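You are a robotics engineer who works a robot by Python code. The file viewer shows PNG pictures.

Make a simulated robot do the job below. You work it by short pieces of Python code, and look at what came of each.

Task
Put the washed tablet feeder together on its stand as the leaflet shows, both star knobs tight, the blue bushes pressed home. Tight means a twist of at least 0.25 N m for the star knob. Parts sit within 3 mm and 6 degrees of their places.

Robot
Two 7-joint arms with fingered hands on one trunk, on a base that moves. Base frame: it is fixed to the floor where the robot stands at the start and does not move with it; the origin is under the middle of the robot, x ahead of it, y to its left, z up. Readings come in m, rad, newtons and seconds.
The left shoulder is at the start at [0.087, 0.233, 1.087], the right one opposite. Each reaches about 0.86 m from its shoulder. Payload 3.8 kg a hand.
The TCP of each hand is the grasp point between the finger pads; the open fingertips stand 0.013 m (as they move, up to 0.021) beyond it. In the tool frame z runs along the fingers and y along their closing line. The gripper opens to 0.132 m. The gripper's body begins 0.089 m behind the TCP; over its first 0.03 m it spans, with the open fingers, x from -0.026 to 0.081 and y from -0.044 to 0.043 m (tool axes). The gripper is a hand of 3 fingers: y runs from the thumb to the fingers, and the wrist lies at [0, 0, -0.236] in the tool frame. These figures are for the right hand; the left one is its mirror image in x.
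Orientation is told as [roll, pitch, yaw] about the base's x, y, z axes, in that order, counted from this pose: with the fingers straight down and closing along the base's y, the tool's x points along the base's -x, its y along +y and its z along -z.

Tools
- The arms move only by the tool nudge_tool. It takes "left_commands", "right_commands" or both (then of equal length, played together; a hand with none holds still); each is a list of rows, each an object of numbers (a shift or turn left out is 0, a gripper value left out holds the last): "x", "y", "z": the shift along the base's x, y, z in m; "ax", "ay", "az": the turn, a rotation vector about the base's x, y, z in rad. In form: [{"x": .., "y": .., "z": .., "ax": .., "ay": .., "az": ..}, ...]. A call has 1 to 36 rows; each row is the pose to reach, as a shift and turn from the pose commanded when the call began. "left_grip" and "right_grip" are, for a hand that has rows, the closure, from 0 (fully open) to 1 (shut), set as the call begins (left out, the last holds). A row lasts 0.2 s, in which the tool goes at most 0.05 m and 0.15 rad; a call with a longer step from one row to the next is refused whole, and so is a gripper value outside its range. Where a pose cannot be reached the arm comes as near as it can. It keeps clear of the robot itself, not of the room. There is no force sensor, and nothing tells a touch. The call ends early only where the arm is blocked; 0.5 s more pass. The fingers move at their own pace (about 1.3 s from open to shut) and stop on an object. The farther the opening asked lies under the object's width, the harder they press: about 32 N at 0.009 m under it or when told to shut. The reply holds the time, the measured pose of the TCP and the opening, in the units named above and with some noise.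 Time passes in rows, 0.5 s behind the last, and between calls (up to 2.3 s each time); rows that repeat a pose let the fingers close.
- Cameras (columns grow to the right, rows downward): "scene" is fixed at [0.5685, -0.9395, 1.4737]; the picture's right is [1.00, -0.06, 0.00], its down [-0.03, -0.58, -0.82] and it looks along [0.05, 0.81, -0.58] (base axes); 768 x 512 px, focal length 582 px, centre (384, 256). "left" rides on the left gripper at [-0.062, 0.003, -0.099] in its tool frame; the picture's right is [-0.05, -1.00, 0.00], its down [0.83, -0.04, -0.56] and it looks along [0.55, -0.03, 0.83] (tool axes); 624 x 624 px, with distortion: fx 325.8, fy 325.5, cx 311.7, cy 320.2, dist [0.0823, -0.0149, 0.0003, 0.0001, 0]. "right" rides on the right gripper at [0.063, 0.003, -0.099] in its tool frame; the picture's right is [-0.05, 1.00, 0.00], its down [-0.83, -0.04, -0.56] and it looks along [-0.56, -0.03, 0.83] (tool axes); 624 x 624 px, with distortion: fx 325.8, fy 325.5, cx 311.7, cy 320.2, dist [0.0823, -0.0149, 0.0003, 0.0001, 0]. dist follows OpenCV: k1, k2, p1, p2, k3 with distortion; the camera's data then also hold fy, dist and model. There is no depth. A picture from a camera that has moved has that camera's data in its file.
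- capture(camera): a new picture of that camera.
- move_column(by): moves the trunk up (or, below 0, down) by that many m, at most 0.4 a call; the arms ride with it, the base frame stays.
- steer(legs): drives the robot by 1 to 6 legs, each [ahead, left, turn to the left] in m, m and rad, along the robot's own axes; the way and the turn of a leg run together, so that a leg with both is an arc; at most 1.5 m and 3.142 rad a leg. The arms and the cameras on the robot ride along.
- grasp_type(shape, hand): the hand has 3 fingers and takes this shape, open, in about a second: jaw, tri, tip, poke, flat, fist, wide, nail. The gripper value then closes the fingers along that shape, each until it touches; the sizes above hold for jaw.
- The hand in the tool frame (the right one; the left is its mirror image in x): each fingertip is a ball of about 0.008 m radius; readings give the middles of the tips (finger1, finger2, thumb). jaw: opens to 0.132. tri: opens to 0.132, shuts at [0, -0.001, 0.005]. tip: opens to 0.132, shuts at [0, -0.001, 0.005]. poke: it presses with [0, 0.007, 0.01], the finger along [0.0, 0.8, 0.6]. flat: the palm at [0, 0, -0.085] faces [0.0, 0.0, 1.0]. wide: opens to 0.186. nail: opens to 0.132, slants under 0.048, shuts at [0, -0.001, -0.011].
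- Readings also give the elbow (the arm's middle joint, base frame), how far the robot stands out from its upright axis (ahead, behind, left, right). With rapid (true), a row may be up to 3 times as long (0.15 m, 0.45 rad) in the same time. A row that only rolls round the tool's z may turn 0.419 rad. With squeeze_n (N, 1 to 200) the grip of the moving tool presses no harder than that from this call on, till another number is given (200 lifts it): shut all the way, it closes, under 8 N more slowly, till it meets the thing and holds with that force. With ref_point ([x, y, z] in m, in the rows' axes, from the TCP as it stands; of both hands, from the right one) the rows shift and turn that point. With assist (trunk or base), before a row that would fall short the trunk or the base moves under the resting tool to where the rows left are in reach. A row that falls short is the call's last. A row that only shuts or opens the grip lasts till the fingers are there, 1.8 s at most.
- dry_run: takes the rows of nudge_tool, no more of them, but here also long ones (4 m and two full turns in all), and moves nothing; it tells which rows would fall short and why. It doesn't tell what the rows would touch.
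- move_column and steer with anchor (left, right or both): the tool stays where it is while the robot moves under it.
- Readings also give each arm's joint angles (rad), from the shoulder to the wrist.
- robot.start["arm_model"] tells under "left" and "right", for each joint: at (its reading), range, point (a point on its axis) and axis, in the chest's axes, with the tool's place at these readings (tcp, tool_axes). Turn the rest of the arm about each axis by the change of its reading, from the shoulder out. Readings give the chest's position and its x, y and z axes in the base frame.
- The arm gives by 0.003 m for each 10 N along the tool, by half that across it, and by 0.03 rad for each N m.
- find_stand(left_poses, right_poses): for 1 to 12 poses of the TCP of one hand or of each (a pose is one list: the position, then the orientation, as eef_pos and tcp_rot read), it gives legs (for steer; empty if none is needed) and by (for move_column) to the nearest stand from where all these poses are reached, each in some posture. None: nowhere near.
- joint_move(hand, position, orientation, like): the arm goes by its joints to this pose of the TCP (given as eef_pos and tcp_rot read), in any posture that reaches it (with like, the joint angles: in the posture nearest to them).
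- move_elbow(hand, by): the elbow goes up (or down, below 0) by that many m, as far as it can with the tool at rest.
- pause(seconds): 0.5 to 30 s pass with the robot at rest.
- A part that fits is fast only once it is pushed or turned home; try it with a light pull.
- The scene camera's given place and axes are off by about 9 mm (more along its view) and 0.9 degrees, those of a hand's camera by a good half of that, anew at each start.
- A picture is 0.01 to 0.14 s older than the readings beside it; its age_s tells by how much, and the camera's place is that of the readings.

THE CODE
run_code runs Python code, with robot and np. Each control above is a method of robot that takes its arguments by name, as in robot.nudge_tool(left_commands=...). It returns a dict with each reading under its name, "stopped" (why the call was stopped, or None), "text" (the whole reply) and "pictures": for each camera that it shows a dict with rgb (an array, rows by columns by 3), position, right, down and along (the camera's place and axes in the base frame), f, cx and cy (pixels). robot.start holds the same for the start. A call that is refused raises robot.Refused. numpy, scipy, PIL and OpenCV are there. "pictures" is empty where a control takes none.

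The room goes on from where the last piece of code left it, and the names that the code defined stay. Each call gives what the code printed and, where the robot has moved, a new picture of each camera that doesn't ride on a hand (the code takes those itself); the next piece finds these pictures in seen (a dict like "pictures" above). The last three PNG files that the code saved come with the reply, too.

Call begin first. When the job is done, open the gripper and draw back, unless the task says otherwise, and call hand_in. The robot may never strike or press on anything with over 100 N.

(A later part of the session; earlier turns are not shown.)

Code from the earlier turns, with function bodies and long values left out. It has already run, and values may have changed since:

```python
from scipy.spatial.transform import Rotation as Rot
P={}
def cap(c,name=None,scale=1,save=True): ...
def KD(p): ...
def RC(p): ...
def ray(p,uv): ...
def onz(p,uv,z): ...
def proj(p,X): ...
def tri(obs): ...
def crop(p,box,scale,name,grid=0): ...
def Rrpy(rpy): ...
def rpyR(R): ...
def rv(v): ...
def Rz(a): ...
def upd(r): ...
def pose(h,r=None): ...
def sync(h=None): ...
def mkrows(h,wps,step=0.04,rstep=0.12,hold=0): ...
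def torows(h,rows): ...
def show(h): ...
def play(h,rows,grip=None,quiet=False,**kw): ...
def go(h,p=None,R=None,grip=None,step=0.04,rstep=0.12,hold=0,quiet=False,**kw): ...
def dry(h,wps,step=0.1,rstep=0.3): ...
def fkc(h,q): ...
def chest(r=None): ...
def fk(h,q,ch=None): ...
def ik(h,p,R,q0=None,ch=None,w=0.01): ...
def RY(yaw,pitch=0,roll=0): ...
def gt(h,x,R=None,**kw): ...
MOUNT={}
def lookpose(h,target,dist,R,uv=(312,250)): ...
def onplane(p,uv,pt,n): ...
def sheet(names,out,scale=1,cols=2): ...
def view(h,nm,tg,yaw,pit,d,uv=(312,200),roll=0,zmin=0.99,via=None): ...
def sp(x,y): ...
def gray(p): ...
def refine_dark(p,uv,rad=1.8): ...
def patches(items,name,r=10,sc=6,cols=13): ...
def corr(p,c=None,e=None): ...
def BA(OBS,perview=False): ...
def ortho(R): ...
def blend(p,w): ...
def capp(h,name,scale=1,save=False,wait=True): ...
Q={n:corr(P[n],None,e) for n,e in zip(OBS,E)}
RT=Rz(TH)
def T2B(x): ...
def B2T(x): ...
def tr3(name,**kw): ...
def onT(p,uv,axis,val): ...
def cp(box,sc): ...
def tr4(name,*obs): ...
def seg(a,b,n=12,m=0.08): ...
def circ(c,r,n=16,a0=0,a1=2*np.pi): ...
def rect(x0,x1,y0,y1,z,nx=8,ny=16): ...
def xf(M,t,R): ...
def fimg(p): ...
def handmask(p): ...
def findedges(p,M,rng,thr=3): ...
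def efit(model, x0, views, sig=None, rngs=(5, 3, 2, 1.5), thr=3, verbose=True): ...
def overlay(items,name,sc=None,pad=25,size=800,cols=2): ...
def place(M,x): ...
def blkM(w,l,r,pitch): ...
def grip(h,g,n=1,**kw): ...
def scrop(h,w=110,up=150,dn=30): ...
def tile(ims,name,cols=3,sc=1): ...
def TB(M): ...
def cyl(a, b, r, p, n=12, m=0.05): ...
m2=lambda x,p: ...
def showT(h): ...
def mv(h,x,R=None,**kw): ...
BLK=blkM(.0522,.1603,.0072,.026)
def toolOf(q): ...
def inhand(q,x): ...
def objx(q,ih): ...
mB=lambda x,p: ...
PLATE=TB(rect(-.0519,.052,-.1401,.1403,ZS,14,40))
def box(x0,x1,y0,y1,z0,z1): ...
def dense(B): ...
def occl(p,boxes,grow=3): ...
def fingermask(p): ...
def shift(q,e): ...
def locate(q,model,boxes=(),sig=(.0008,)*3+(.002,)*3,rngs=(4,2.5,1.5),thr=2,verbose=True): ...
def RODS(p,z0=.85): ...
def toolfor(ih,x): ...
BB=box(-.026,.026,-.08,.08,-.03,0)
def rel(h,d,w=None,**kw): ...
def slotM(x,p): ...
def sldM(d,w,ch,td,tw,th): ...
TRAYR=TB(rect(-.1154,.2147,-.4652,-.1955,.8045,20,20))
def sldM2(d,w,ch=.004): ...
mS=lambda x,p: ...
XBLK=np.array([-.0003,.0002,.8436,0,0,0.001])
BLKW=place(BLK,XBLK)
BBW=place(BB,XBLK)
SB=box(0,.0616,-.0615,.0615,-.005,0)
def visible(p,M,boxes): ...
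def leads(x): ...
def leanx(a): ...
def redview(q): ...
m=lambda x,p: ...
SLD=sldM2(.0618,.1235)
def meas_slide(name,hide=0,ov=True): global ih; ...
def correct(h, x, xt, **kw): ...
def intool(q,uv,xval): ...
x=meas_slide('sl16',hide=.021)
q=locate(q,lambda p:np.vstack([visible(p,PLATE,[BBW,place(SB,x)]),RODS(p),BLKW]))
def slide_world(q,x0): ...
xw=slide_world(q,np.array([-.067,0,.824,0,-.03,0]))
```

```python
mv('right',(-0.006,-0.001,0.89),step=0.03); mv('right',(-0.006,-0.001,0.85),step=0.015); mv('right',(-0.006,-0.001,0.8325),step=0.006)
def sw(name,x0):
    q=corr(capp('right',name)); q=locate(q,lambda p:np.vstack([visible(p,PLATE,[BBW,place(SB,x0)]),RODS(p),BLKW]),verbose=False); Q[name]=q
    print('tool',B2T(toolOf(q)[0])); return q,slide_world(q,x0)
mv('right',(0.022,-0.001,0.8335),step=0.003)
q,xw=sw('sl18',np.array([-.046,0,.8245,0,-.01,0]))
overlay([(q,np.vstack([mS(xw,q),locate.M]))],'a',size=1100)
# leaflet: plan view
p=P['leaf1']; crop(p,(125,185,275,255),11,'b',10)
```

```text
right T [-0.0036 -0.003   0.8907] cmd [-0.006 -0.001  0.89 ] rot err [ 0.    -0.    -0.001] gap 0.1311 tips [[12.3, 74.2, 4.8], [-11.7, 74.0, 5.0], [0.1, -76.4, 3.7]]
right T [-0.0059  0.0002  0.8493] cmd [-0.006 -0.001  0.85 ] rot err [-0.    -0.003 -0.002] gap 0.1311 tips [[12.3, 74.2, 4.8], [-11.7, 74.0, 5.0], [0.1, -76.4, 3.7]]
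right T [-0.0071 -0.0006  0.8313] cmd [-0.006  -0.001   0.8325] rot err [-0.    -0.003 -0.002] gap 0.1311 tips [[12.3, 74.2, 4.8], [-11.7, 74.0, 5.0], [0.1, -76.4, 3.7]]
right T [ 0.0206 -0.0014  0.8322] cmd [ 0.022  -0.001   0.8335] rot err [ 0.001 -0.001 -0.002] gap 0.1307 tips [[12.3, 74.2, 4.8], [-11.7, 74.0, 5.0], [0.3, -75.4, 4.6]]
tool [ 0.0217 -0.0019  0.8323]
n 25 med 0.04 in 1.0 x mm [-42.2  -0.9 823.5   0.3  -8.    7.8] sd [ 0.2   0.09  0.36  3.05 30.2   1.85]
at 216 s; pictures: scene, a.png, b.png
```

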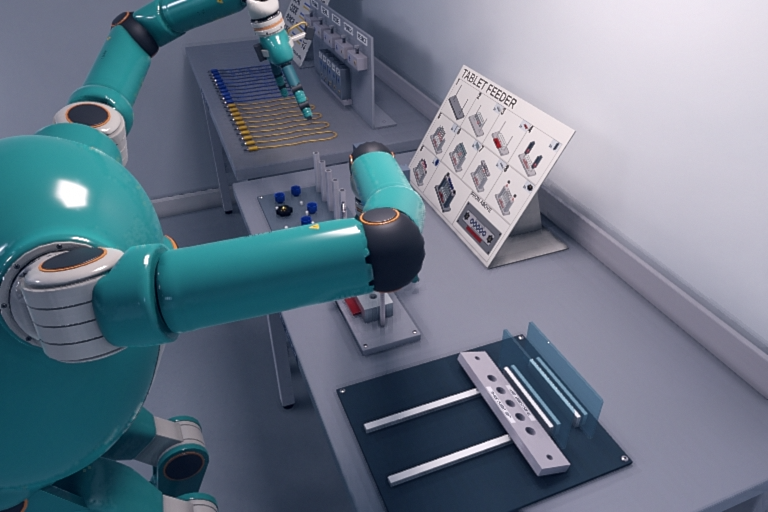

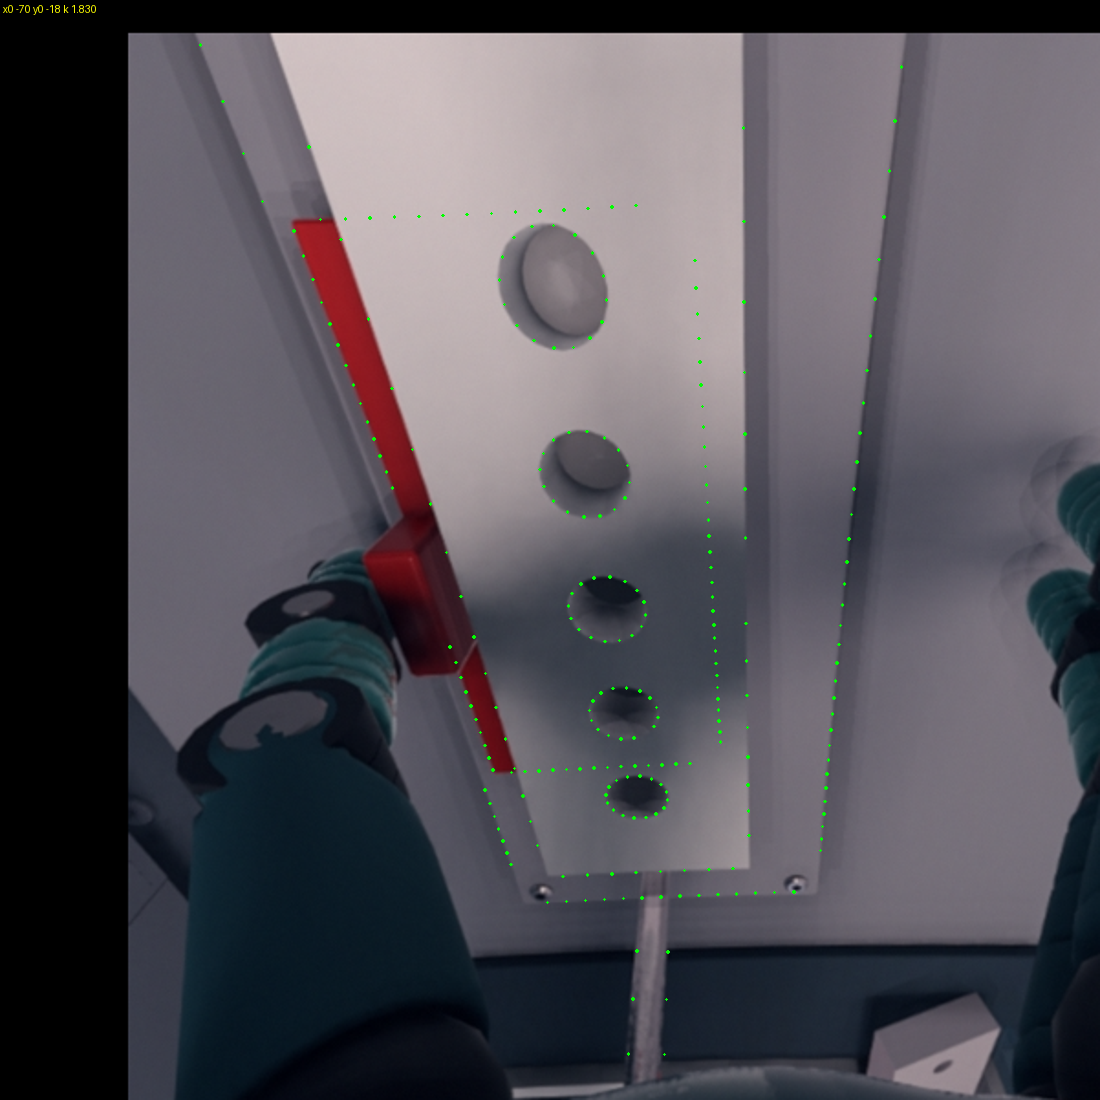

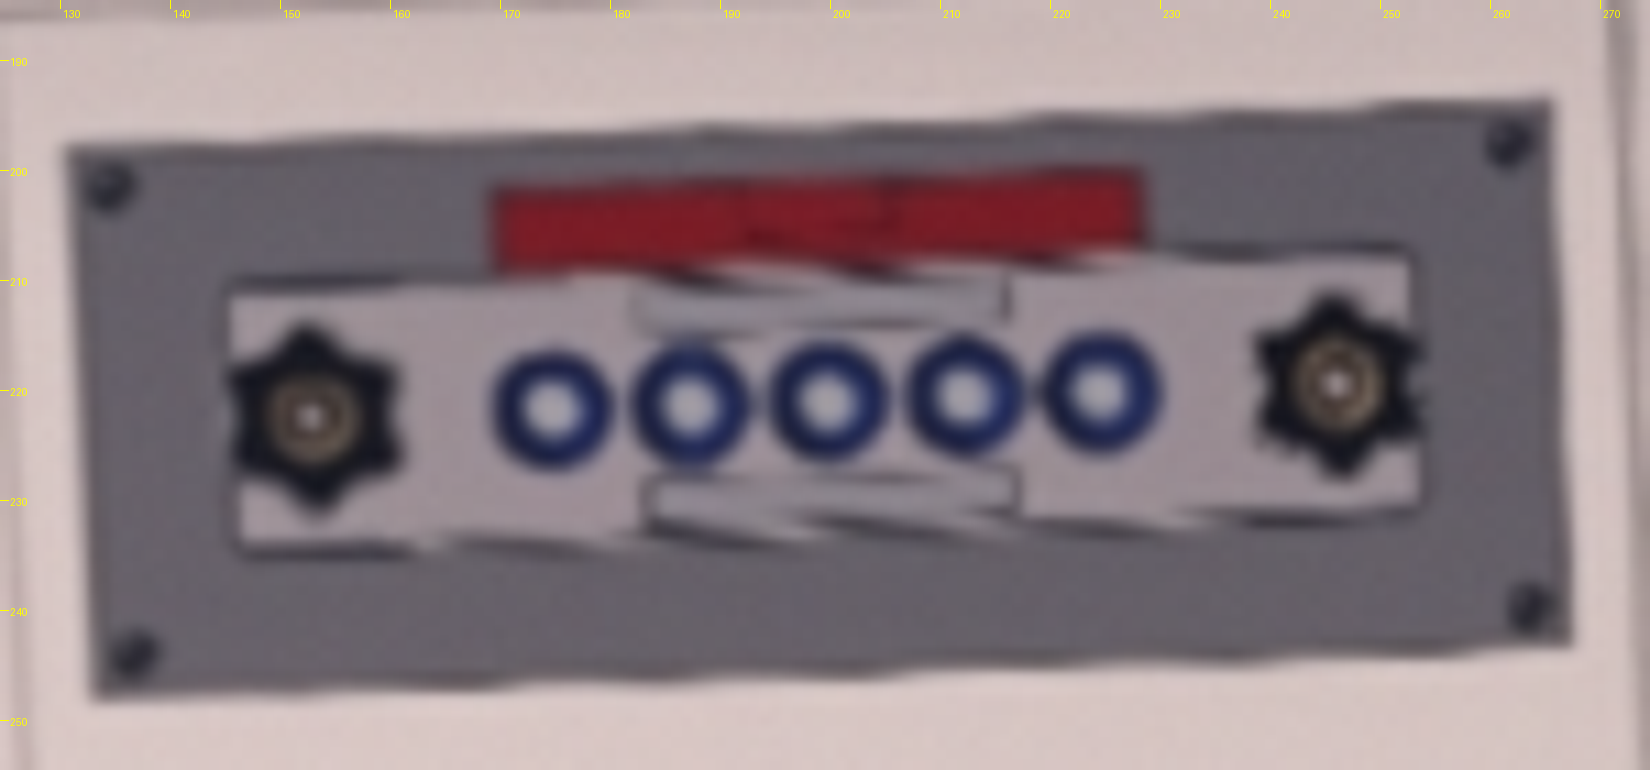

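```python
rel('right',(.0025,0,0),step=0.001)
q,xw=sw('sl19',xw)
rel('right',(-.010,0,0),step=0.005)
q,xw=sw('sl20',xw); efit(mB,XBLK,[q])
mv('right',(0.01,-0.001,1.0),step=0.03)
mv('right',(0.0,-0.33,1.03),RY(0))
```

```text
right T [ 0.0249 -0.0023  0.8313] cmd [ 0.0245 -0.001   0.8335] rot err [ 0.001 -0.001  0.   ] gap 0.1303 tips [[12.3, 74.2, 4.8], [-11.7, 74.0, 5.0], [0.4, -76.5, 3.3]]
tool [ 0.0238 -0.0015  0.8318]
n 25 med 0.02 in 1.0 x mm [-41.7  -0.8 823.5   0.3  -8.    2.1] sd [ 0.19  0.09  0.34  2.95 29.73  1.82]
right T [ 0.0151 -0.0009  0.8322] cmd [ 0.0145 -0.001   0.8335] rot err [ 0.002 -0.003 -0.001] gap 0.1303 tips [[12.3, 74.2, 4.8], [-11.7, 74.0, 5.0], [-0.3, -72.9, 4.9]]
tool [ 0.0149 -0.0014  0.8321]
n 24 med 0.04 in 1.0 x mm [-41.7  -0.8 823.4   0.3  -7.5   1.9] sd [ 0.16  0.09  0.34  2.95 29.76  1.63]
n 116 med 0.2 in 0.75 x mm [ -0.4   0.2 843.6   1.3 -19.9   0.7] sd [0.03 0.07 0.09 1.11 3.96 0.61]
right T [ 0.011  -0.0017  1.0001] cmd [ 0.01  -0.001  1.   ] rot err [ 0.002 -0.002 -0.001] gap 0.1303 tips [[12.3, 74.2, 4.8], [-11.7, 74.0, 5.0], [0.1, -75.0, 3.6]]
right T [ 0.0013 -0.3283  1.0277] cmd [ 0.   -0.33  1.03] rot err [ 0.001 -0.001  0.006] gap 0.1303 tips [[12.3, 74.2, 4.8], [-11.7, 74.0, 5.0], [0.1, -75.0, 3.6]]
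at 224 s; pictures: scene
```

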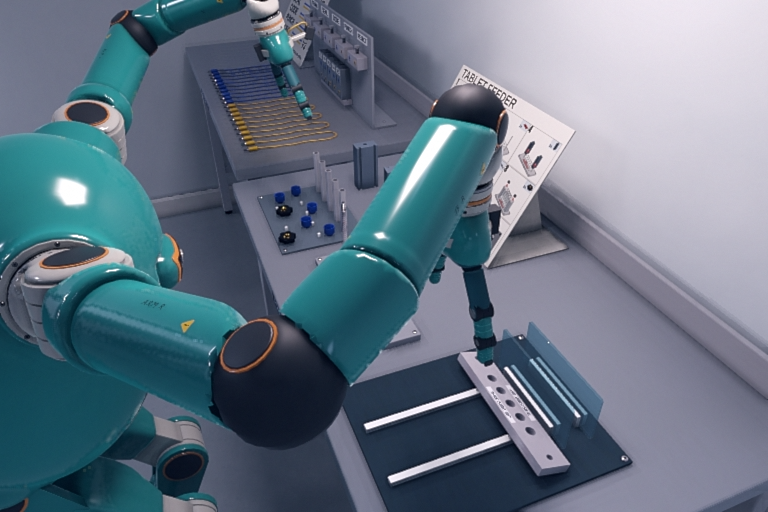

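```python
tr3('B hole',L12=(295,1016),L7=(648,1143)); tr3('A hole',L12=(598,1097),L7=(437,1291))
print(onT(Q['L12'],sp(250,1057),2,.9),onT(Q['L12'],sp(309,1084),2,.9),onT(Q['L12'],sp(291,951),2,.9))
mv('left',(0.10,0.36,1.03),RY(90))
view('left','C1',(0.15,0.33,0.86),90,0,0.24,(312,250),zmin=0.98)
view('left','C2',(0.15,0.33,0.86),0,-10,0.24,(312,230),zmin=0.98)
view('left','C3',(0.15,0.33,0.86),-90,0,0.24,(312,250),zmin=0.98)
sheet(['C1','C2','C3'],'a',1.3)
```

```text
B hole [0.1546 0.4101 0.909 ] maxerr 0.1
A hole [0.1771 0.2624 0.9066] maxerr 0.0
[0.1305 0.4264 0.9   ] [0.1301 0.3958 0.9   ] [0.1834 0.425  0.9   ]
left T [0.0999 0.3605 1.0287] cmd [0.1  0.36 1.03] rot err [0.001 0.002 0.001] gap 0.1322 tips [[-11.9, 74.1, 5.1], [12.1, 73.5, 5.9], [-0.4, -74.2, 2.8]]
left t 228.4 p [0.6167 0.2848 0.9867] rpy [ 0.002 -0.001  1.873] err mm [-0.9  0.2  1.7] rot [ 0.     0.002 -0.001] gap 0.1322 q [2.028, 1.154, -1.208, 1.038, -1.494, 1.812, 0.353]
left t 232.3 p [0.62   0.2583 0.9908] rpy [ 0.002 -0.171  0.304] err mm [2.5 0.4 0.7] rot [0.001 0.004 0.001] gap 0.1322 q [1.958, 1.264, -1.14, 1.361, -1.536, 1.663, -1.019]
left t 236.2 p [0.6389 0.2361 0.9851] rpy [-0.002  0.005 -1.267] err mm [2.8 0.7 0.1] rot [0.004 0.003 0.   ] gap 0.1322 q [2.005, 1.058, -1.147, 1.068, -1.534, 1.826, -2.672]
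at 237 s; pictures: scene, a.png
```

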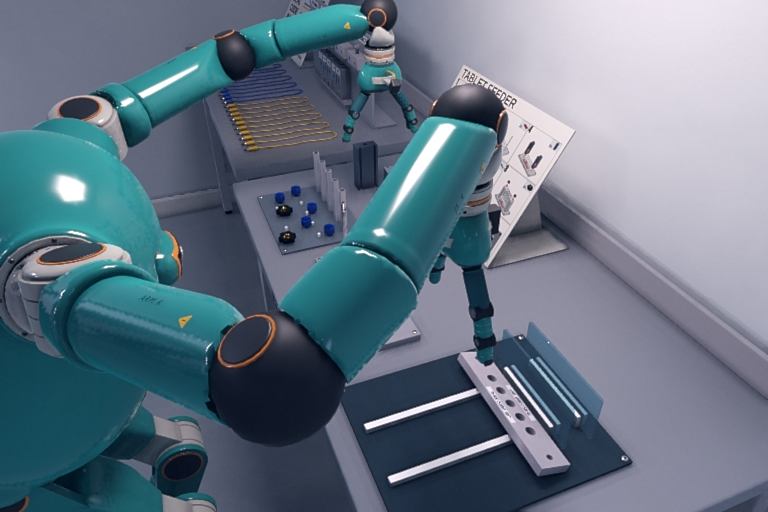

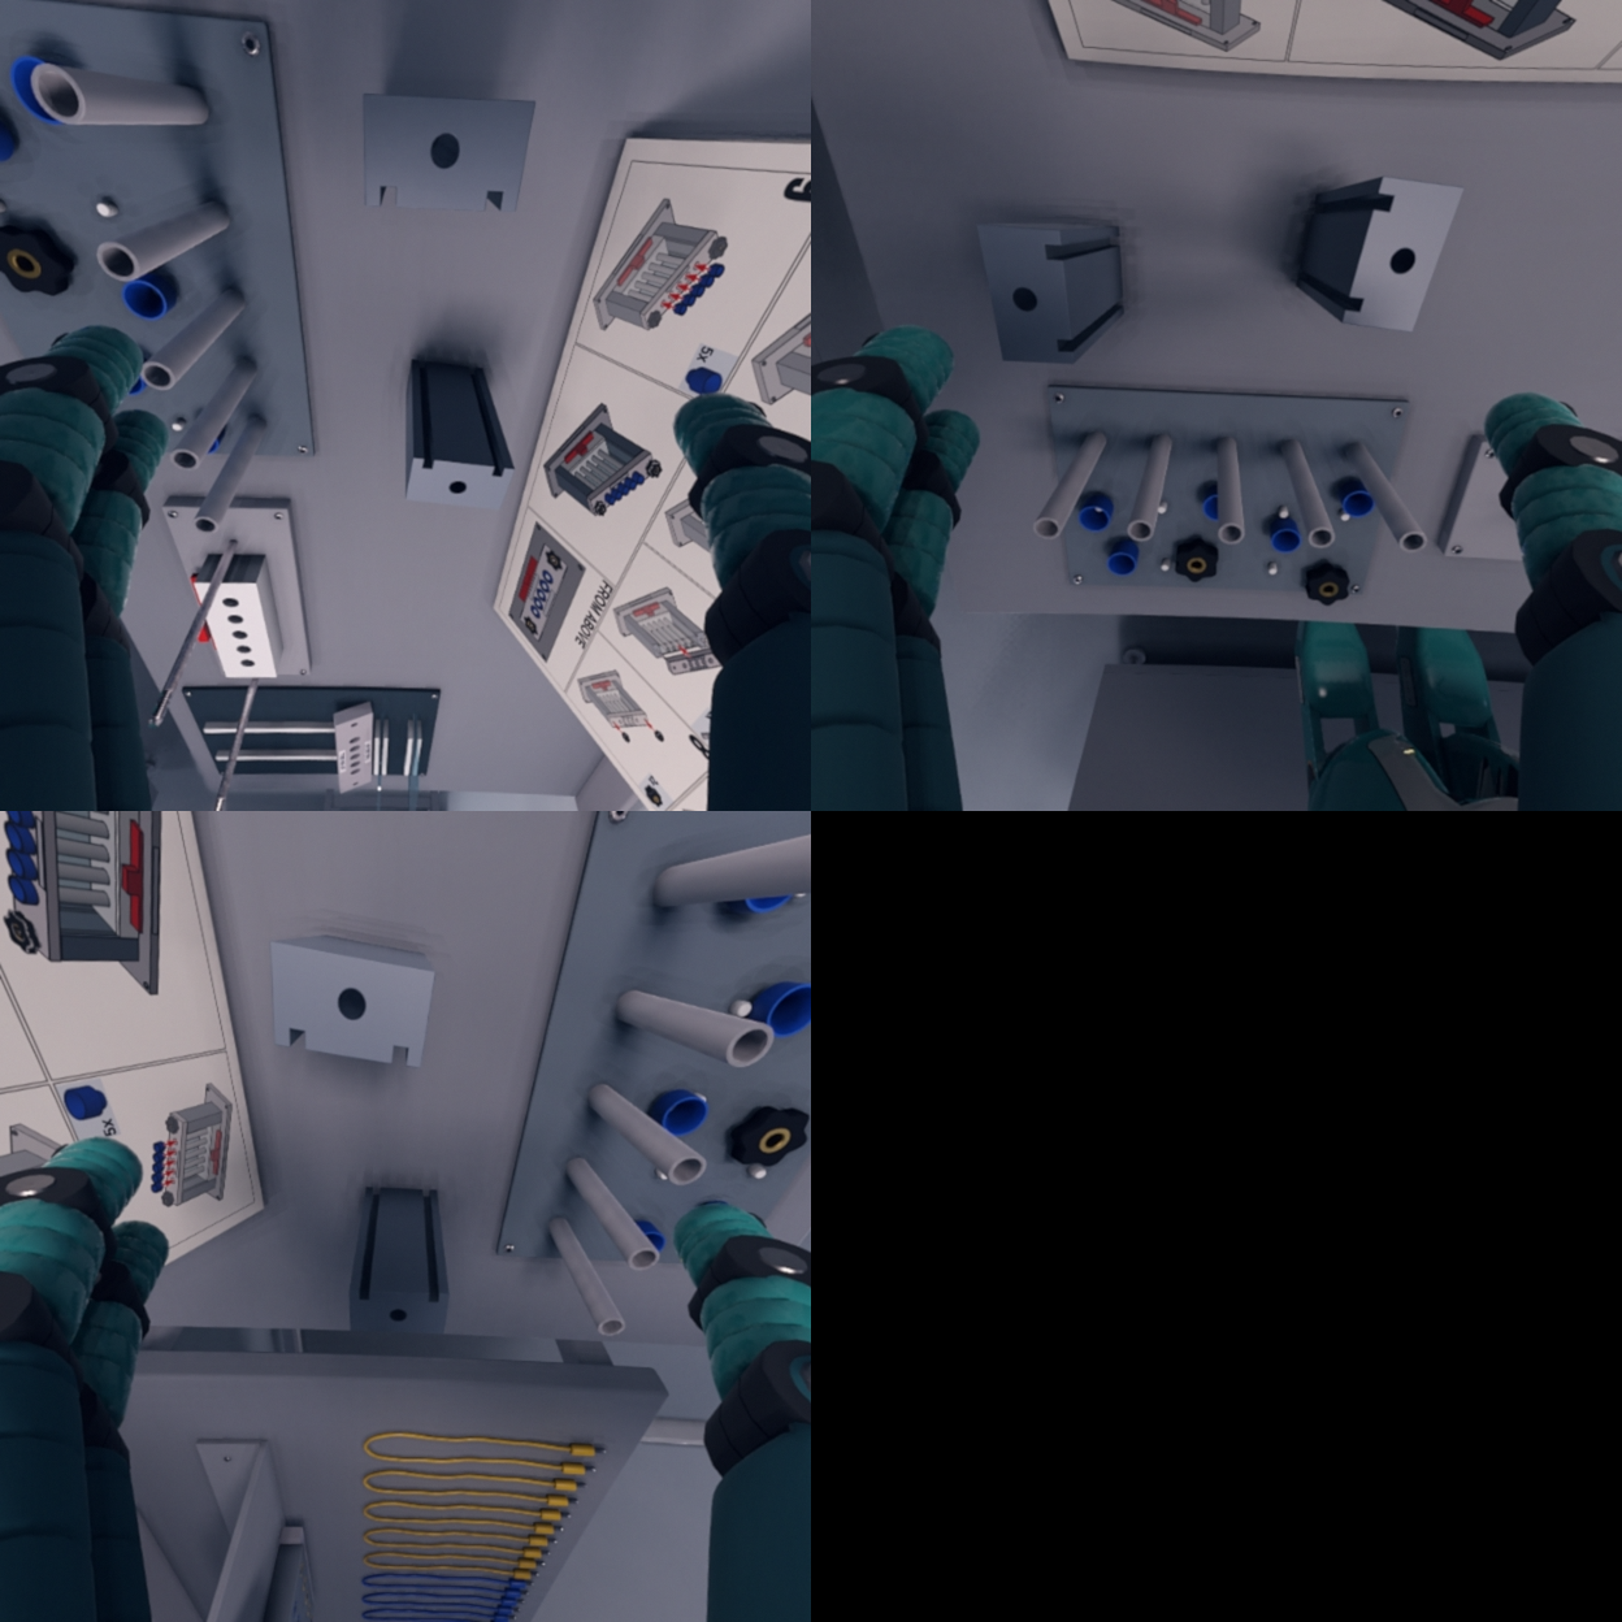

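```python
TRAYL=TB(rect(-.1062,.0762,.1928,.4475,.8048,14,20))
for n in('C1','C2','C3'): Q[n]=corr(P[n])
def postM(d,camo):
    w,y0,y1,g0,g1,gd,r,H=d; w/=2
    L=[seg((-w,y0,0),(w,y0,0),12),seg((-w,y0,0),(-w,y1,0),8),seg((w,y0,0),(w,y1,0),8),seg((-g0,y1,0),(g0,y1,0),8),circ((0,0,0),r,16)]
    for s_ in(1,-1):
        L+=[seg((s_*g1,y1,0),(s_*w,y1,0),2,.35),seg((s_*g0,y1,0),(s_*g0,y1-gd,0),2,.35),seg((s_*g1,y1,0),(s_*g1,y1-gd,0),2,.35),seg((s_*g0,y1-gd,0),(s_*g1,y1-gd,0),2,.35)]
    if camo is not None:
        vis={'xp':camo[0]>w+.004,'xm':camo[0]<-w-.004,'yp':camo[1]>y1+.004,'ym':camo[1]<y0-.004}
        for (a,b,fs) in((w,y1,('xp','yp')),(w,y0,('xp','ym')),(-w,y1,('xm','yp')),(-w,y0,('xm','ym'))):
            if vis[fs[0]] or vis[fs[1]]: L.append(seg((a,b,-.005),(a,b,-H),14))
        if vis['xp']: L.append(seg((w,y0,-H),(w,y1,-H),6))
        if vis['xm']: L.append(seg((-w,y0,-H),(-w,y1,-H),6))
        if vis['ym']: L.append(seg((-w,y0,-H),(w,y0,-H),10))
        if vis['yp']: L.append(seg((-g0,y1,-H),(g0,y1,-H),8))
    return np.vstack(L)
def camo(p,x): return rv(x[3:6]).T@(B2T(p['position'])-x[:3])
d0=[.05,-.015,.015,.0148,.0198,.006,.0045,.107]
xA0=np.array([.1771,.2624,.9075,0,0,-.14]); xB0=np.array([.1546,.4101,.9075,0,0,np.pi])
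V=[Q[n] for n in('C1','C2','C3','L12','L7')]
mA=lambda x,p: place(postM(x[6:],camo(p,xA0)),x)
mBp=lambda x,p: place(postM(x[6:],camo(p,xB0)),x)
xA=efit(mA,np.r_[xA0,d0],V,rngs=(6,4,2.5,1.5),thr=1.5)
xB=efit(mBp,np.r_[xB0,d0],V,rngs=(6,4,2.5,1.5),thr=1.5)
overlay([(p,mA(xA,p)) for p in V[:3]]+[(p,mBp(xB,p)) for p in V[:3]],'a',size=560,cols=3,pad=12)
```

```text
n 577 med 0.27 in 0.82 x mm [175.9 263.5 909.4  -1.5  -2.7 -94.8  51.5 -12.8  16.4  15.5  20.5   5.9   4.4 111.6] sd [0.04 0.09 0.11 0.86 0.81 1.59 0.07 0.1  0.09 0.08 0.07 0.1  0.05 0.38]
Traceback (most recent call last):
  File "code55", line 25, in <module>
    xB=efit(mBp,np.r_[xB0,d0],V,rngs=(6,4,2.5,1.5),thr=1.5)
  File "code28", line 57, in efit
    so=least_squares(f,x,loss='cauchy',f_scale=max(1,rng/1.5),x_scale=1e-3,diff_step=None); x=so.x
  File "code28", line 56, in f
    def f(x): return np.concatenate([(((proj(p,model(x,p)[:,:3])-e)*nn).sum(1)[ok])/0.4 for p,(e,nn,ok) in zip(views,F)]+[(x-x0)/sig])
                                        ~~~~~~~~~~~~~~~~~~~~~~~~^~
ValueError: operands could not be broadcast together with shapes (106,2) (68,2)
at 237 s; pictures: none, as the robot has not moved
```

```python
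def postM(d,camo):
    w,y0,y1,g0,g1,gd,r,H=d; w/=2
    L=[seg((-w,y0,0),(w,y0,0),12),seg((-w,y0,0),(-w,y1,0),8),seg((w,y0,0),(w,y1,0),8),seg((-g0,y1,0),(g0,y1,0),8),circ((0,0,0),r,16)]
    for s_ in(1,-1):
        L+=[seg((s_*g1,y1,0),(s_*w,y1,0),2,.35),seg((s_*g0,y1,0),(s_*g0,y1-gd,0),2,.35),seg((s_*g1,y1,0),(s_*g1,y1-gd,0),2,.35),seg((s_*g0,y1-gd,0),(s_*g1,y1-gd,0),2,.35)]
    if camo is not None:
        vis={'xp':camo[0]>.03,'xm':camo[0]<-.03,'yp':camo[1]>.022,'ym':camo[1]<-.018}
        for (a,b,fs) in((w,y1,('xp','yp')),(w,y0,('xp','ym')),(-w,y1,('xm','yp')),(-w,y0,('xm','ym'))):
            if vis[fs[0]] or vis[fs[1]]: L.append(seg((a,b,-.005),(a,b,-H),14))
        if vis['xp']: L.append(seg((w,y0,-H),(w,y1,-H),6))
        if vis['xm']: L.append(seg((-w,y0,-H),(-w,y1,-H),6))
        if vis['ym']: L.append(seg((-w,y0,-H),(w,y0,-H),10))
        if vis['yp']: L.append(seg((-g0,y1,-H),(g0,y1,-H),8))
    return np.vstack(L)
for n in('C1','C2','C3'): Q[n]=locate(corr(P[n]),lambda p:np.vstack([TRAYL,PLATE]),[BBW])
V=[Q[n] for n in('C1','C2','C3','L12','L7')]
xA=efit(mA,xA,V,rngs=(3,2,1.5),thr=1.5)
xB=efit(mBp,np.r_[xB0,xA[6:]],V,rngs=(6,4,2.5,1.5),thr=1.5)
overlay([(p,mA(xA,p)) for p in V[:3]]+[(p,mBp(xB,p)) for p in V[:3]],'a',size=560,cols=3,pad=12)
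```

```text
loc n 106 med 0.08 e [-0.4 -0.1 -0.3 -0.7  0.4  0.6] sd [0.44 0.38 0.45 1.12 1.64 0.55]
loc n 84 med 0.1 e [-0.6 -0.1 -0.3  0.7  0.3  0.8] sd [0.39 0.6  0.48 1.29 1.42 1.14]
code28:49: RuntimeWarning: invalid value encountered in cast
  ii=np.clip(np.round(uv).astype(int),0,[W-1,H-1]); ok&=~handmask(p)[ii[:,1],ii[:,0]]
loc n 36 med 0.1 e [-1.1  0.2 -1.6 -0.1 -0.3 -1.3] sd [0.45 0.68 0.97 1.71 1.98 1.44]
n 576 med 0.28 in 0.83 x mm [175.3 263.8 909.7  -2.6  -3.8 -94.2  51.3 -12.8  16.3  15.4  20.4   5.9   4.4 111.4] sd [0.03 0.06 0.08 0.9  0.9  1.47 0.07 0.07 0.07 0.07 0.1  0.08 0.04 0.43]
n 518 med 0.22 in 0.83 x mm [ 154.2  409.8  909.9   -3.    -4.2 3144.5   51.5  -12.8   16.3   15.4   20.5    6.     4.5  111.1] sd [0.03 0.05 0.08 1.19 1.45 1.39 0.06 0.06 0.07 0.08 0.07 0.09 0.03 0.4 ]
at 237 s; pictures: a.png
```

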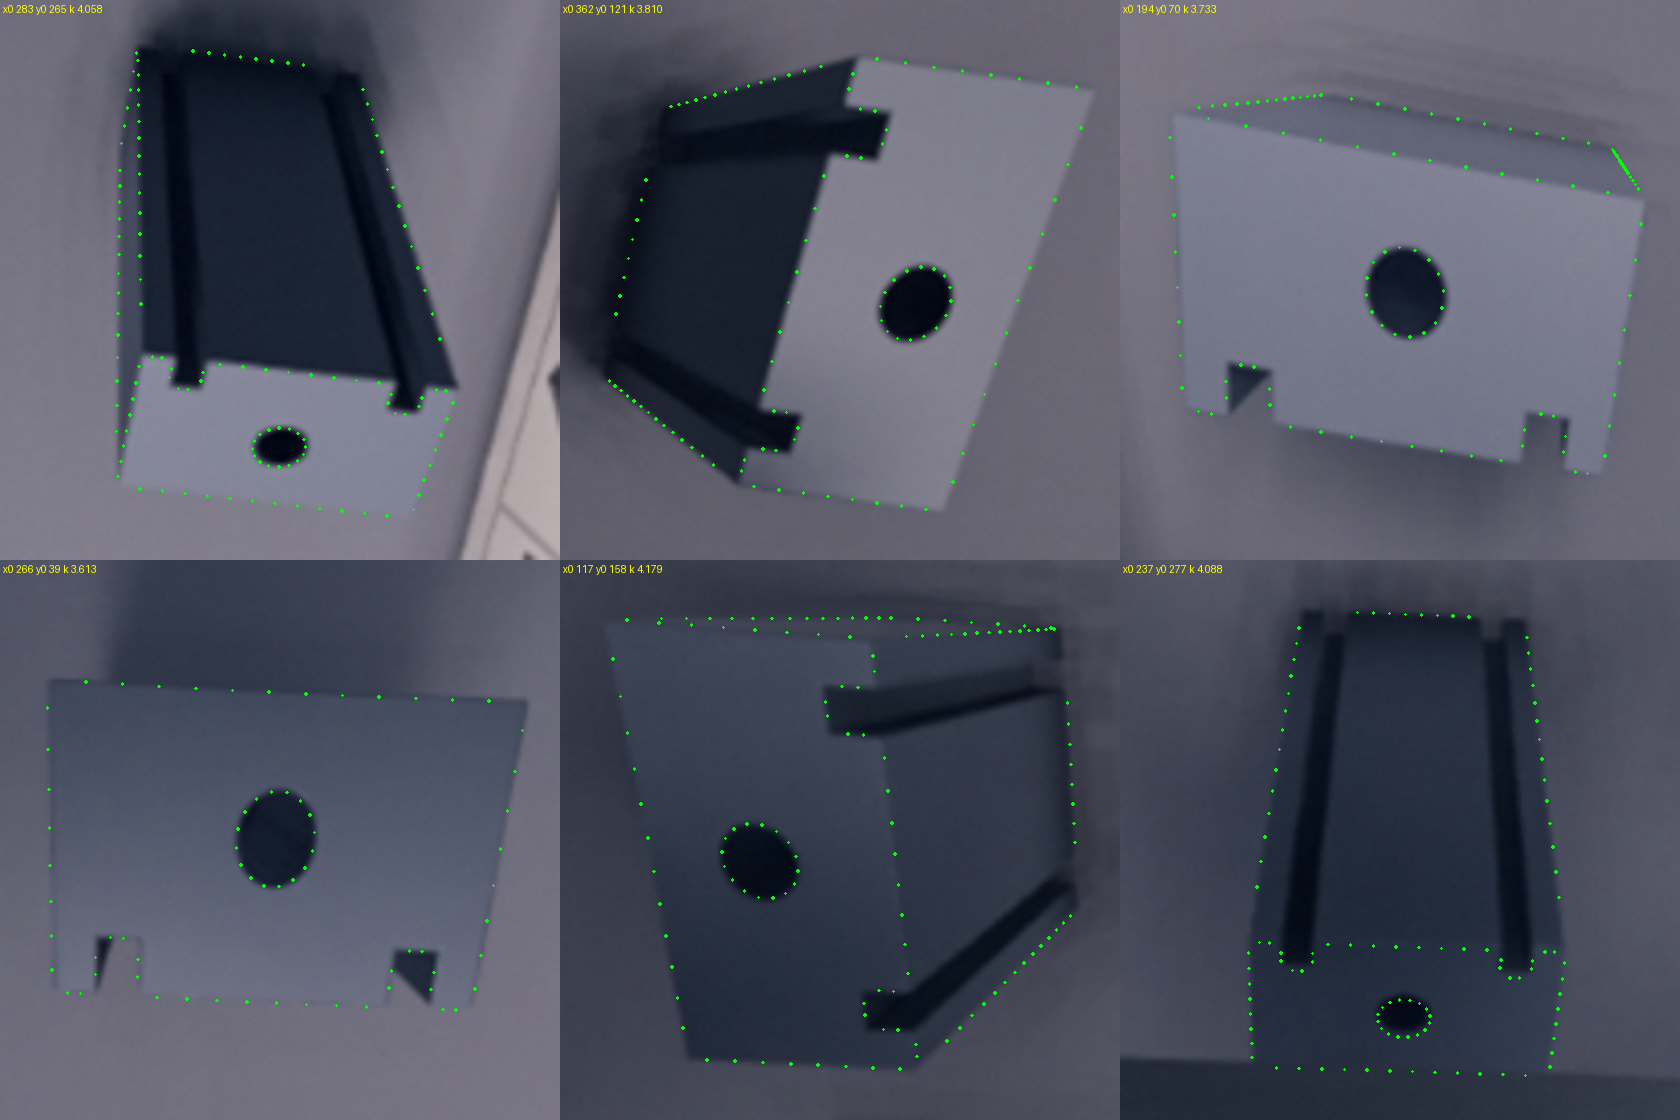

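```python
PD=[.0514,-.0128,.0163,.0154,.0205,.006,.0045,.110]
PB=box(-.0257,.0257,-.0128,.0163,-.11,0)
xA=xA[:6].copy(); xB=xB[:6].copy(); xA[3:5]=0; xB[3:5]=0
gA=xA[:3]+rv(xA[3:])@np.array([0,.0018,-.008]); RA=RY(90+np.degrees(xA[5]))
mv('left',(0.15,0.30,1.0),RY(0)); mv('left',(gA[0],gA[1],0.97),RA,grip=0.42); mv('left',(gA[0],gA[1],0.925),step=0.02)
def fitpost(q,x0,rngs=(6,4,2.5,1.5),sig=(.003,.003,.003,.02,.02,.03),extra=()):
    M=postM(PD,camo(q,x0)); x=efit(lambda x,p:place(M,x),x0,[q]+list(extra),rngs=rngs,thr=1.5,sig=sig); fitpost.M=place(M,x); return x
q=corr(capp('left','pa0')); x=fitpost(q,xA); ih=inhand(q,x); print(ih[0])
d=x[:3]-xA[:3]; mv('left',gA+d*[1,1,0],step=0.008)
q=corr(capp('left','pa1')); x=fitpost(q,xA); ih=inhand(q,x); print(ih[0])
overlay([(q,fitpost.M)],'a',size=1100,pad=120)
```

```text
left T [0.1517 0.2985 0.9997] cmd [0.15 0.3  1.  ] rot err [ 0.003  0.001 -0.   ] gap 0.1322 tips [[-11.9, 74.1, 5.1], [12.1, 73.5, 5.9], [-0.4, -74.2, 2.8]]
left T [0.1748 0.2652 0.97  ] cmd [0.1755 0.2656 0.97  ] rot err [-0.003  0.005  0.005] gap 0.0765 tips [[-12.2, 45.5, 5.3], [11.6, 46.0, 6.2], [-0.3, -46.9, 4.1]]
left T [0.1746 0.2642 0.9257] cmd [0.1755 0.2656 0.925 ] rot err [-0.002  0.004  0.   ] gap 0.0765 tips [[-12.2, 45.5, 5.3], [11.6, 46.0, 6.2], [-0.3, -46.9, 4.1]]
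n 102 med 0.1 in 0.91 x mm [176.  263.1 910.    3.5  -0.1 -93.1] sd [0.04 0.08 0.14 0.91 0.95 2.17]
[ 0.0024 -0.0022  0.0153]
left T [0.1766 0.2656 0.9014] cmd [0.1762 0.2649 0.9017] rot err [-0.002  0.004  0.   ] gap 0.0765 tips [[-12.2, 45.5, 5.3], [11.6, 46.0, 6.2], [-0.3, -46.9, 4.1]]
n 103 med 0.11 in 0.96 x mm [175.6 262.9 910.1   1.6  -1.  -94.8] sd [0.03 0.06 0.08 0.8  0.8  1.93]
[ 0.0026  0.0004 -0.0083]
at 246 s; pictures: scene, a.png
```

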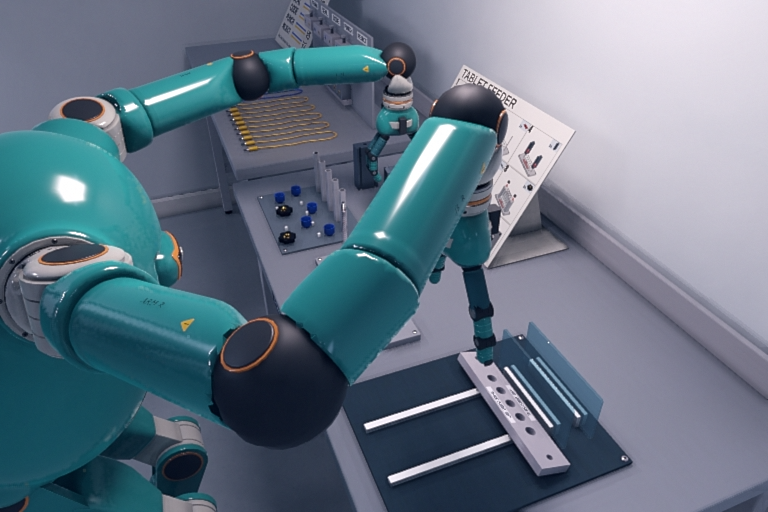

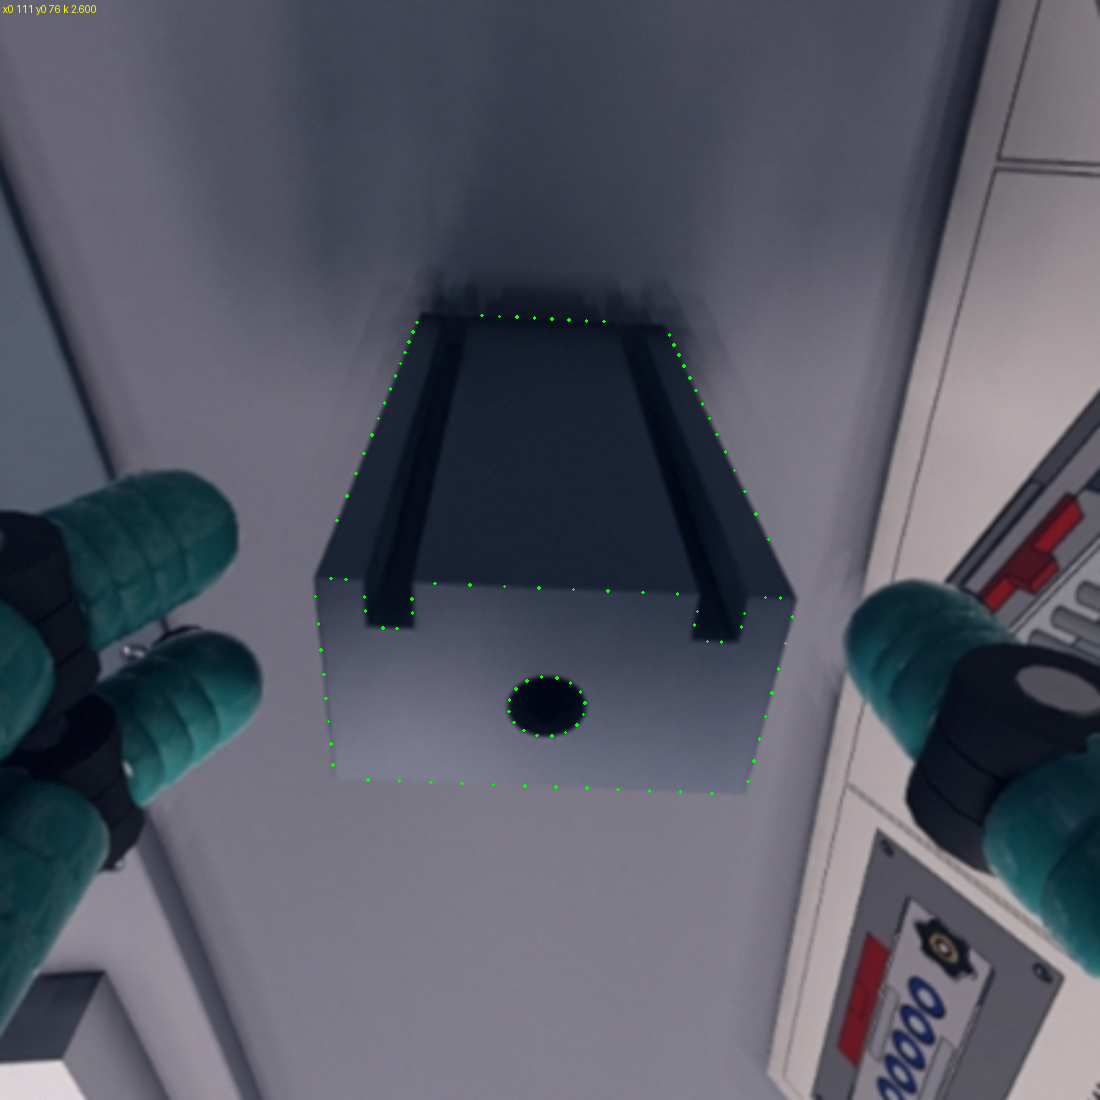

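```python
rel('left',(0,-.0006,0))
grip('left',1,squeeze_n=25); showT('left')
rel('left',(0,0,.03),step=0.01)
q=corr(capp('left','pa2')); x=fitpost(q,objx(q,ih)); ih=inhand(q,x); print(ih[0])
mv('right',(0.0,-0.45,1.03),RY(0))
tp,tR=toolfor(ih,np.array([0,-.097,.951+.11+.012,0,0,0])); print(tp)
w=[(T2B((gA[0],gA[1],1.02)),RA),(T2B((0.08,0.15,1.08)),tR),(T2B((tp[0],tp[1],1.08)),tR),(T2B(tp),tR)]
print(dry('left',w,step=0.05))
```

```text
left T [0.1785 0.2621 0.9015] cmd [0.1762 0.2643 0.9017] rot err [-0.002  0.004  0.   ] gap 0.0765 tips [[-12.2, 45.5, 5.3], [11.6, 46.0, 6.2], [-0.3, -46.9, 4.1]]
left T [0.1786 0.2625 0.9011] cmd [0.1762 0.2643 0.9017] rot err [-0.001  0.006  0.   ] gap 0.0461 tips [[-12.6, 31.9, 5.7], [11.6, 32.3, 5.9], [-0.2, -31.3, 3.7]]
left T [0.1772 0.2637 0.9312] cmd [0.1762 0.2643 0.9317] rot err [-0.002  0.004  0.   ] gap 0.0457 tips [[-12.6, 31.9, 5.7], [11.6, 32.3, 5.9], [-0.2, -31.3, 3.7]]
n 97 med 0.11 in 0.99 x mm [176.3 262.9 940.2   2.1  -6.2 -94.2] sd [0.03 0.06 0.08 0.85 0.8  1.99]
[ 0.0015  0.0007 -0.0087]
right T [-0.0004 -0.4504  1.0293] cmd [ 0.   -0.45  1.03] rot err [ 0.001 -0.001  0.004] gap 0.1303 tips [[12.3, 74.2, 4.8], [-11.7, 74.0, 5.0], [0.1, -75.0, 3.6]]
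[ 0.0006 -0.0956  1.0643]
every row is in reach
left fingertips at the last pose, as now bent (base frame): [[0.578, -0.189, 1.06], [0.585, -0.212, 1.06], [0.642, -0.181, 1.06]]
at 252 s; pictures: scene
```

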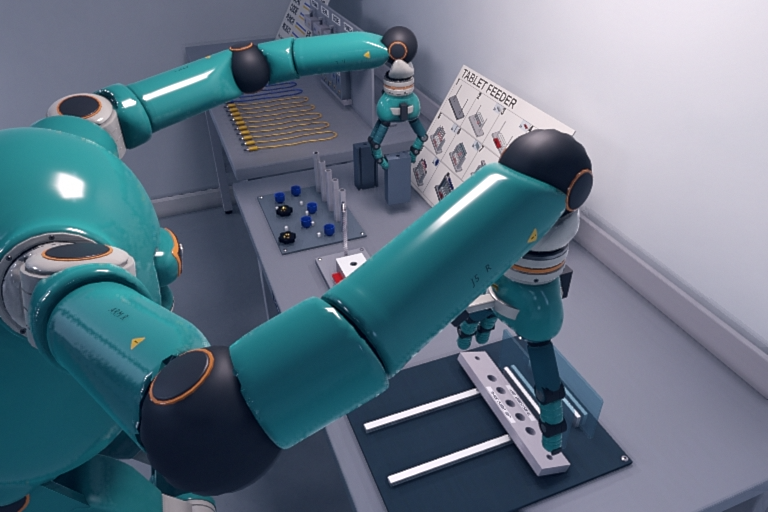

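```python
play('left',mkrows('left',w[:3],step=0.03)); mv('left',tp,step=0.005)
SLW=place(SB,np.array([-.0417,0,.8245,0,0,0])); FIXB=[BBW,SLW]
def stand_model(p,boxes,extra=()):
    return np.vstack([visible(p,PLATE,FIXB+boxes),visible(p,RODS(p),boxes),visible(p,BLKW,boxes),visible(p,TRAYR,FIXB+boxes)]+[visible(p,e,boxes) for e in extra])
def meas_post(h,name,vrod,boxes=(),ov=True):
    global ih
    q=corr(capp(h,name)); x=fitpost(q,objx(q,ih)); ih=inhand(q,x)
    q=locate(q,lambda p:stand_model(p,[place(PB,x)]+list(boxes))); x=objx(q,ih); Q[name]=q
    b=x[:3]+rv(x[3:])@np.array([0,0,-.11])
    print('ih',ih[0],'top',np.round((x[:3]-[0,vrod,0])*1000,1),'rot',np.round(x[3:]*1000,1),'bottom',np.round((b-[0,vrod,0])*1000,1))
    if ov: overlay([(q,np.vstack([place(postM(PD,camo(q,x)),x),locate.M]))],'a',size=1200)
    return x
x=meas_post('left','pa3',-.097)
```

```text
left t 255.6 p [ 0.6127 -0.1916  1.0818] rpy [0.015 0.001 1.877] err mm [ 1.3 -0.8  1.8] rot [0.001 0.006 0.003] gap 0.046 q [2.496, 0.394, -1.332, 1.044, -1.143, 1.787, 1.248]
left T [ 0.0001 -0.0961  1.0644] cmd [ 0.0006 -0.0956  1.0643] rot err [0.001 0.006 0.003] gap 0.046 tips [[-12.2, 31.0, 4.7], [11.6, 32.3, 5.9], [-0.2, -31.3, 3.7]]
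n 99 med 0.14 in 0.97 x mm [  -0.1  -96.5 1073.6   -3.4    3.1    2.5] sd [0.03 0.07 0.09 0.87 0.82 2.11]
loc n 173 med 0.24 e [-2.8  0.3  0.1 -0.8 -9.6 -0.4] sd [0.92 0.36 0.37 1.13 2.84 0.9 ]
ih [ 0.0013  0.0006 -0.0089] top [  -2.2    0.7 1073.7] rot [-4.2 -6.5  2. ] bottom [ -1.5   0.2 963.7]
at 257 s; pictures: scene, a.png
```

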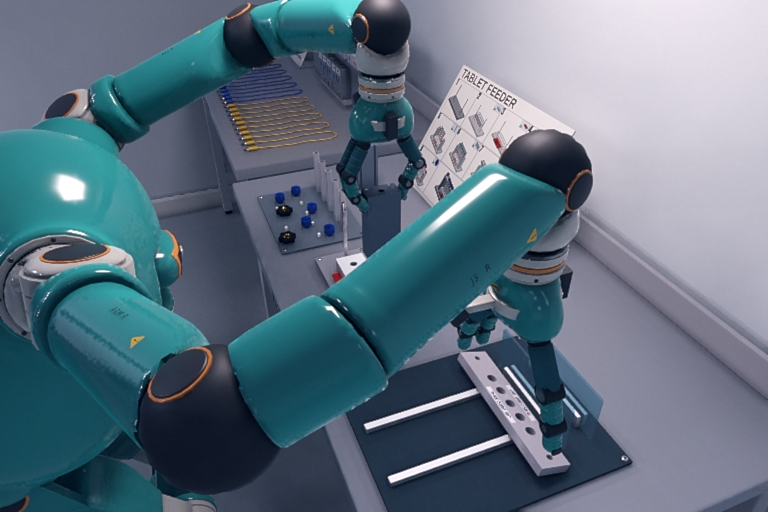

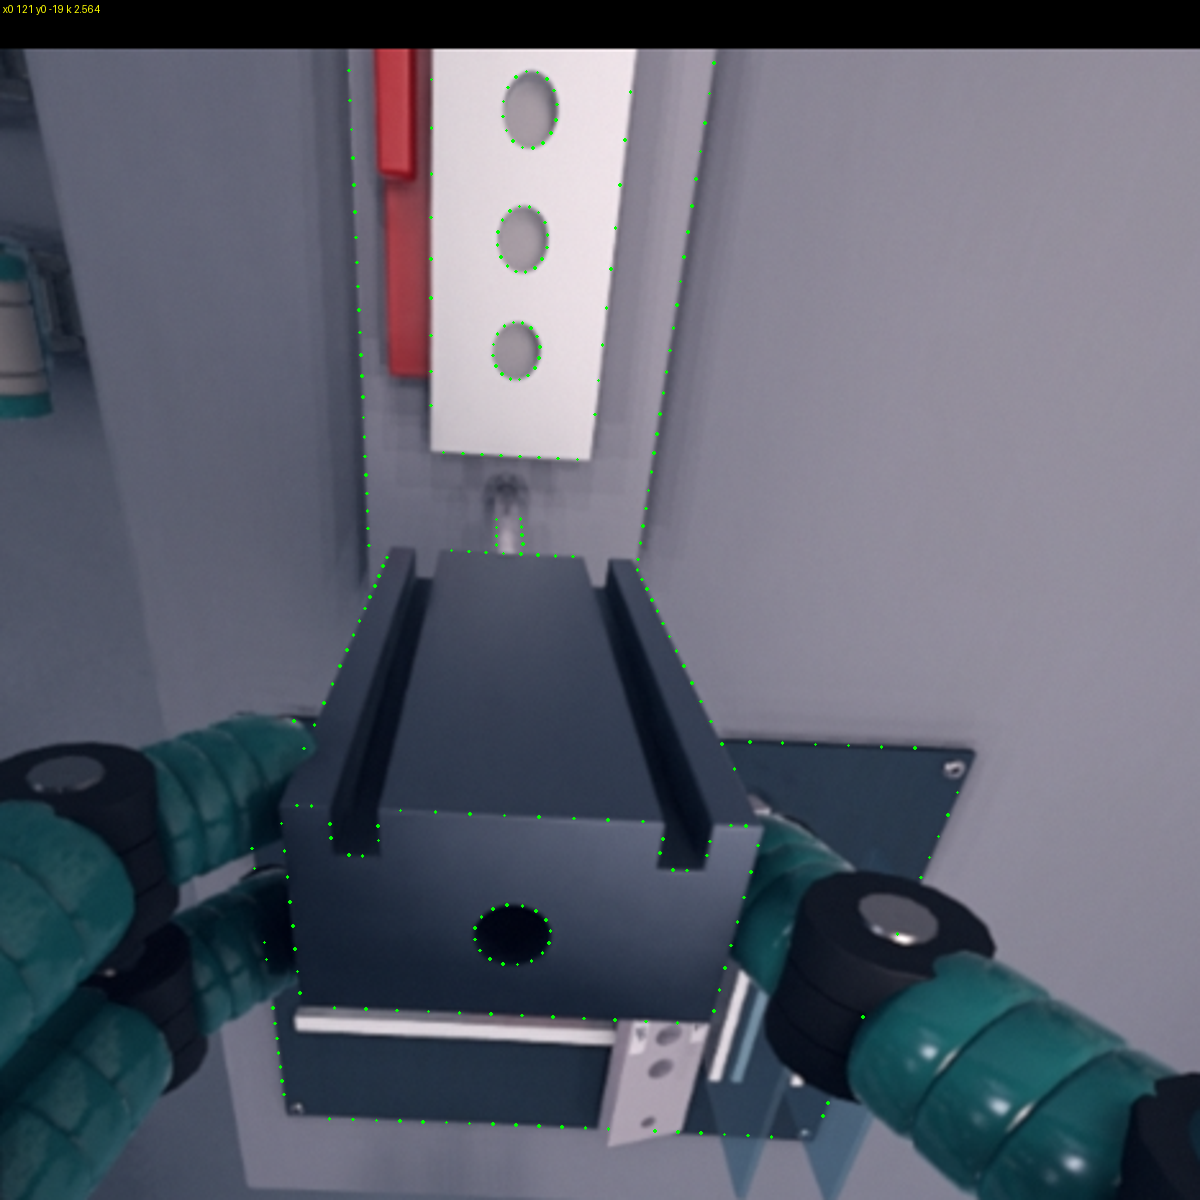

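```python
q0=corr(P['pa3']); bx=[place(PB,x)]
q=locate(q0,lambda p:np.vstack([visible(p,PLATE,FIXB+bx),visible(p,RODS(p),bx)])); print(objx(q,ih)*1000); efit(mB,XBLK,[q])
q=locate(q0,lambda p:np.vstack([visible(p,PLATE,FIXB+bx),visible(p,RODS(p),bx),visible(p,TRAYR,bx)])); print(objx(q,ih)*1000); efit(mB,XBLK,[q])
for n in('sl17','sl20'):
    q=locate(corr(P[n]),lambda p:np.vstack([visible(p,PLATE,FIXB),RODS(p)])); efit(mB,XBLK,[q])
print(B2T(P['pa3']['cmd'][0]),B2T(P['pa3']['tcp'][0]))
for R in(P['pa3']['tcp'][1]@MOUNT['left'][1],P['pa3']['cam0'][1]): print(Rot.from_matrix(RT.T@ortho(R)@(P['pa3']['cmd'][1]@ortho(MOUNT['left'][1])).T@RT).as_rotvec())
```

```text
loc n 53 med 0.09 e [ 0.3  0.2  0.3  0.1 -1.1  0.3] sd [0.71 0.83 0.46 1.95 2.07 1.43]
[   0.3257  -96.3442 1073.8045   -3.3261    1.9706    2.7359]
n 74 med 0.07 in 1.0 x mm [  0.4   0.3 844.2   9.   -6.   -1.7] sd [ 0.08  0.07  0.71 15.37 29.15  2.15]
loc n 99 med 0.14 e [ 0.5 -2.3  0.2  1.5 -0.8  0.1] sd [0.53 0.73 0.42 1.36 1.52 0.84]
[   0.4239  -98.7255 1073.7042   -1.9688    2.302     2.5448]
n 74 med 0.07 in 1.0 x mm [  0.5  -1.7 844.2  10.2  -5.8  -1.9] sd [ 0.08  0.07  0.71 15.39 29.14  2.15]
loc n 75 med 0.15 e [-0.3  0.  -1.2  0.6 -1.   1.1] sd [0.3  0.49 0.35 1.43 1.67 0.93]
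n 126 med 0.12 in 0.98 x mm [  0.2   0.1 842.8  -0.9  -5.6   0.7] sd [0.05 0.03 0.1  1.72 3.01 1.  ]
loc n 81 med 0.09 e [ 0.6  0.5 -1.  -0.5 -0.3  1.3] sd [0.21 0.47 0.11 1.15 1.4  0.57]
n 116 med 0.21 in 0.75 x mm [  0.5   1.  843.5   0.3  -4.2   0.6] sd [0.03 0.07 0.09 1.1  3.96 0.61]
[ 0.0006 -0.0956  1.0643] [-0.     -0.0961  1.0647]
[0.0007 0.0058 0.0026]
[-0.0017  0.0062  0.0025]
at 257 s; pictures: none, as the robot has not moved
```

```python
XBLK=np.array([.0004,.0002,.8435,0,0,0]); BLKW=place(BLK,XBLK); BBW=place(BB,XBLK); FIXB=[BBW,SLW]
def stand_model(p,boxes,extra=()):
    return np.vstack([visible(p,PLATE,FIXB+boxes),visible(p,RODS(p),boxes),visible(p,BLKW,boxes)]+[visible(p,e,boxes) for e in extra])
rel('left',(0,0,-.0095),(0.003,-0.002,-0.002),step=0.002)
x=meas_post('left','pa4',-.097,ov=False)
```

```text
left T [ 0.0016 -0.0957  1.0562] cmd [ 0.0006 -0.0956  1.0548] rot err [-0.002  0.008  0.005] gap 0.046 tips [[-12.2, 31.0, 4.7], [11.6, 32.3, 5.9], [-0.2, -31.3, 3.7]]
n 100 med 0.12 in 0.96 x mm [   0.5  -96.6 1064.6   -1.7    2.6    1.3] sd [0.03 0.06 0.08 0.83 0.82 2.1 ]
loc n 123 med 0.08 e [ 0.1 -0.1  0.1 -0.5 -0.2  1.7] sd [0.43 0.51 0.35 1.7  1.37 1.54]
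ih [ 0.0013  0.0006 -0.0088] top [   0.6    0.3 1064.7] rot [-2.2  2.3  3. ] bottom [  0.4   0.  954.7]
at 259 s; pictures: scene
```

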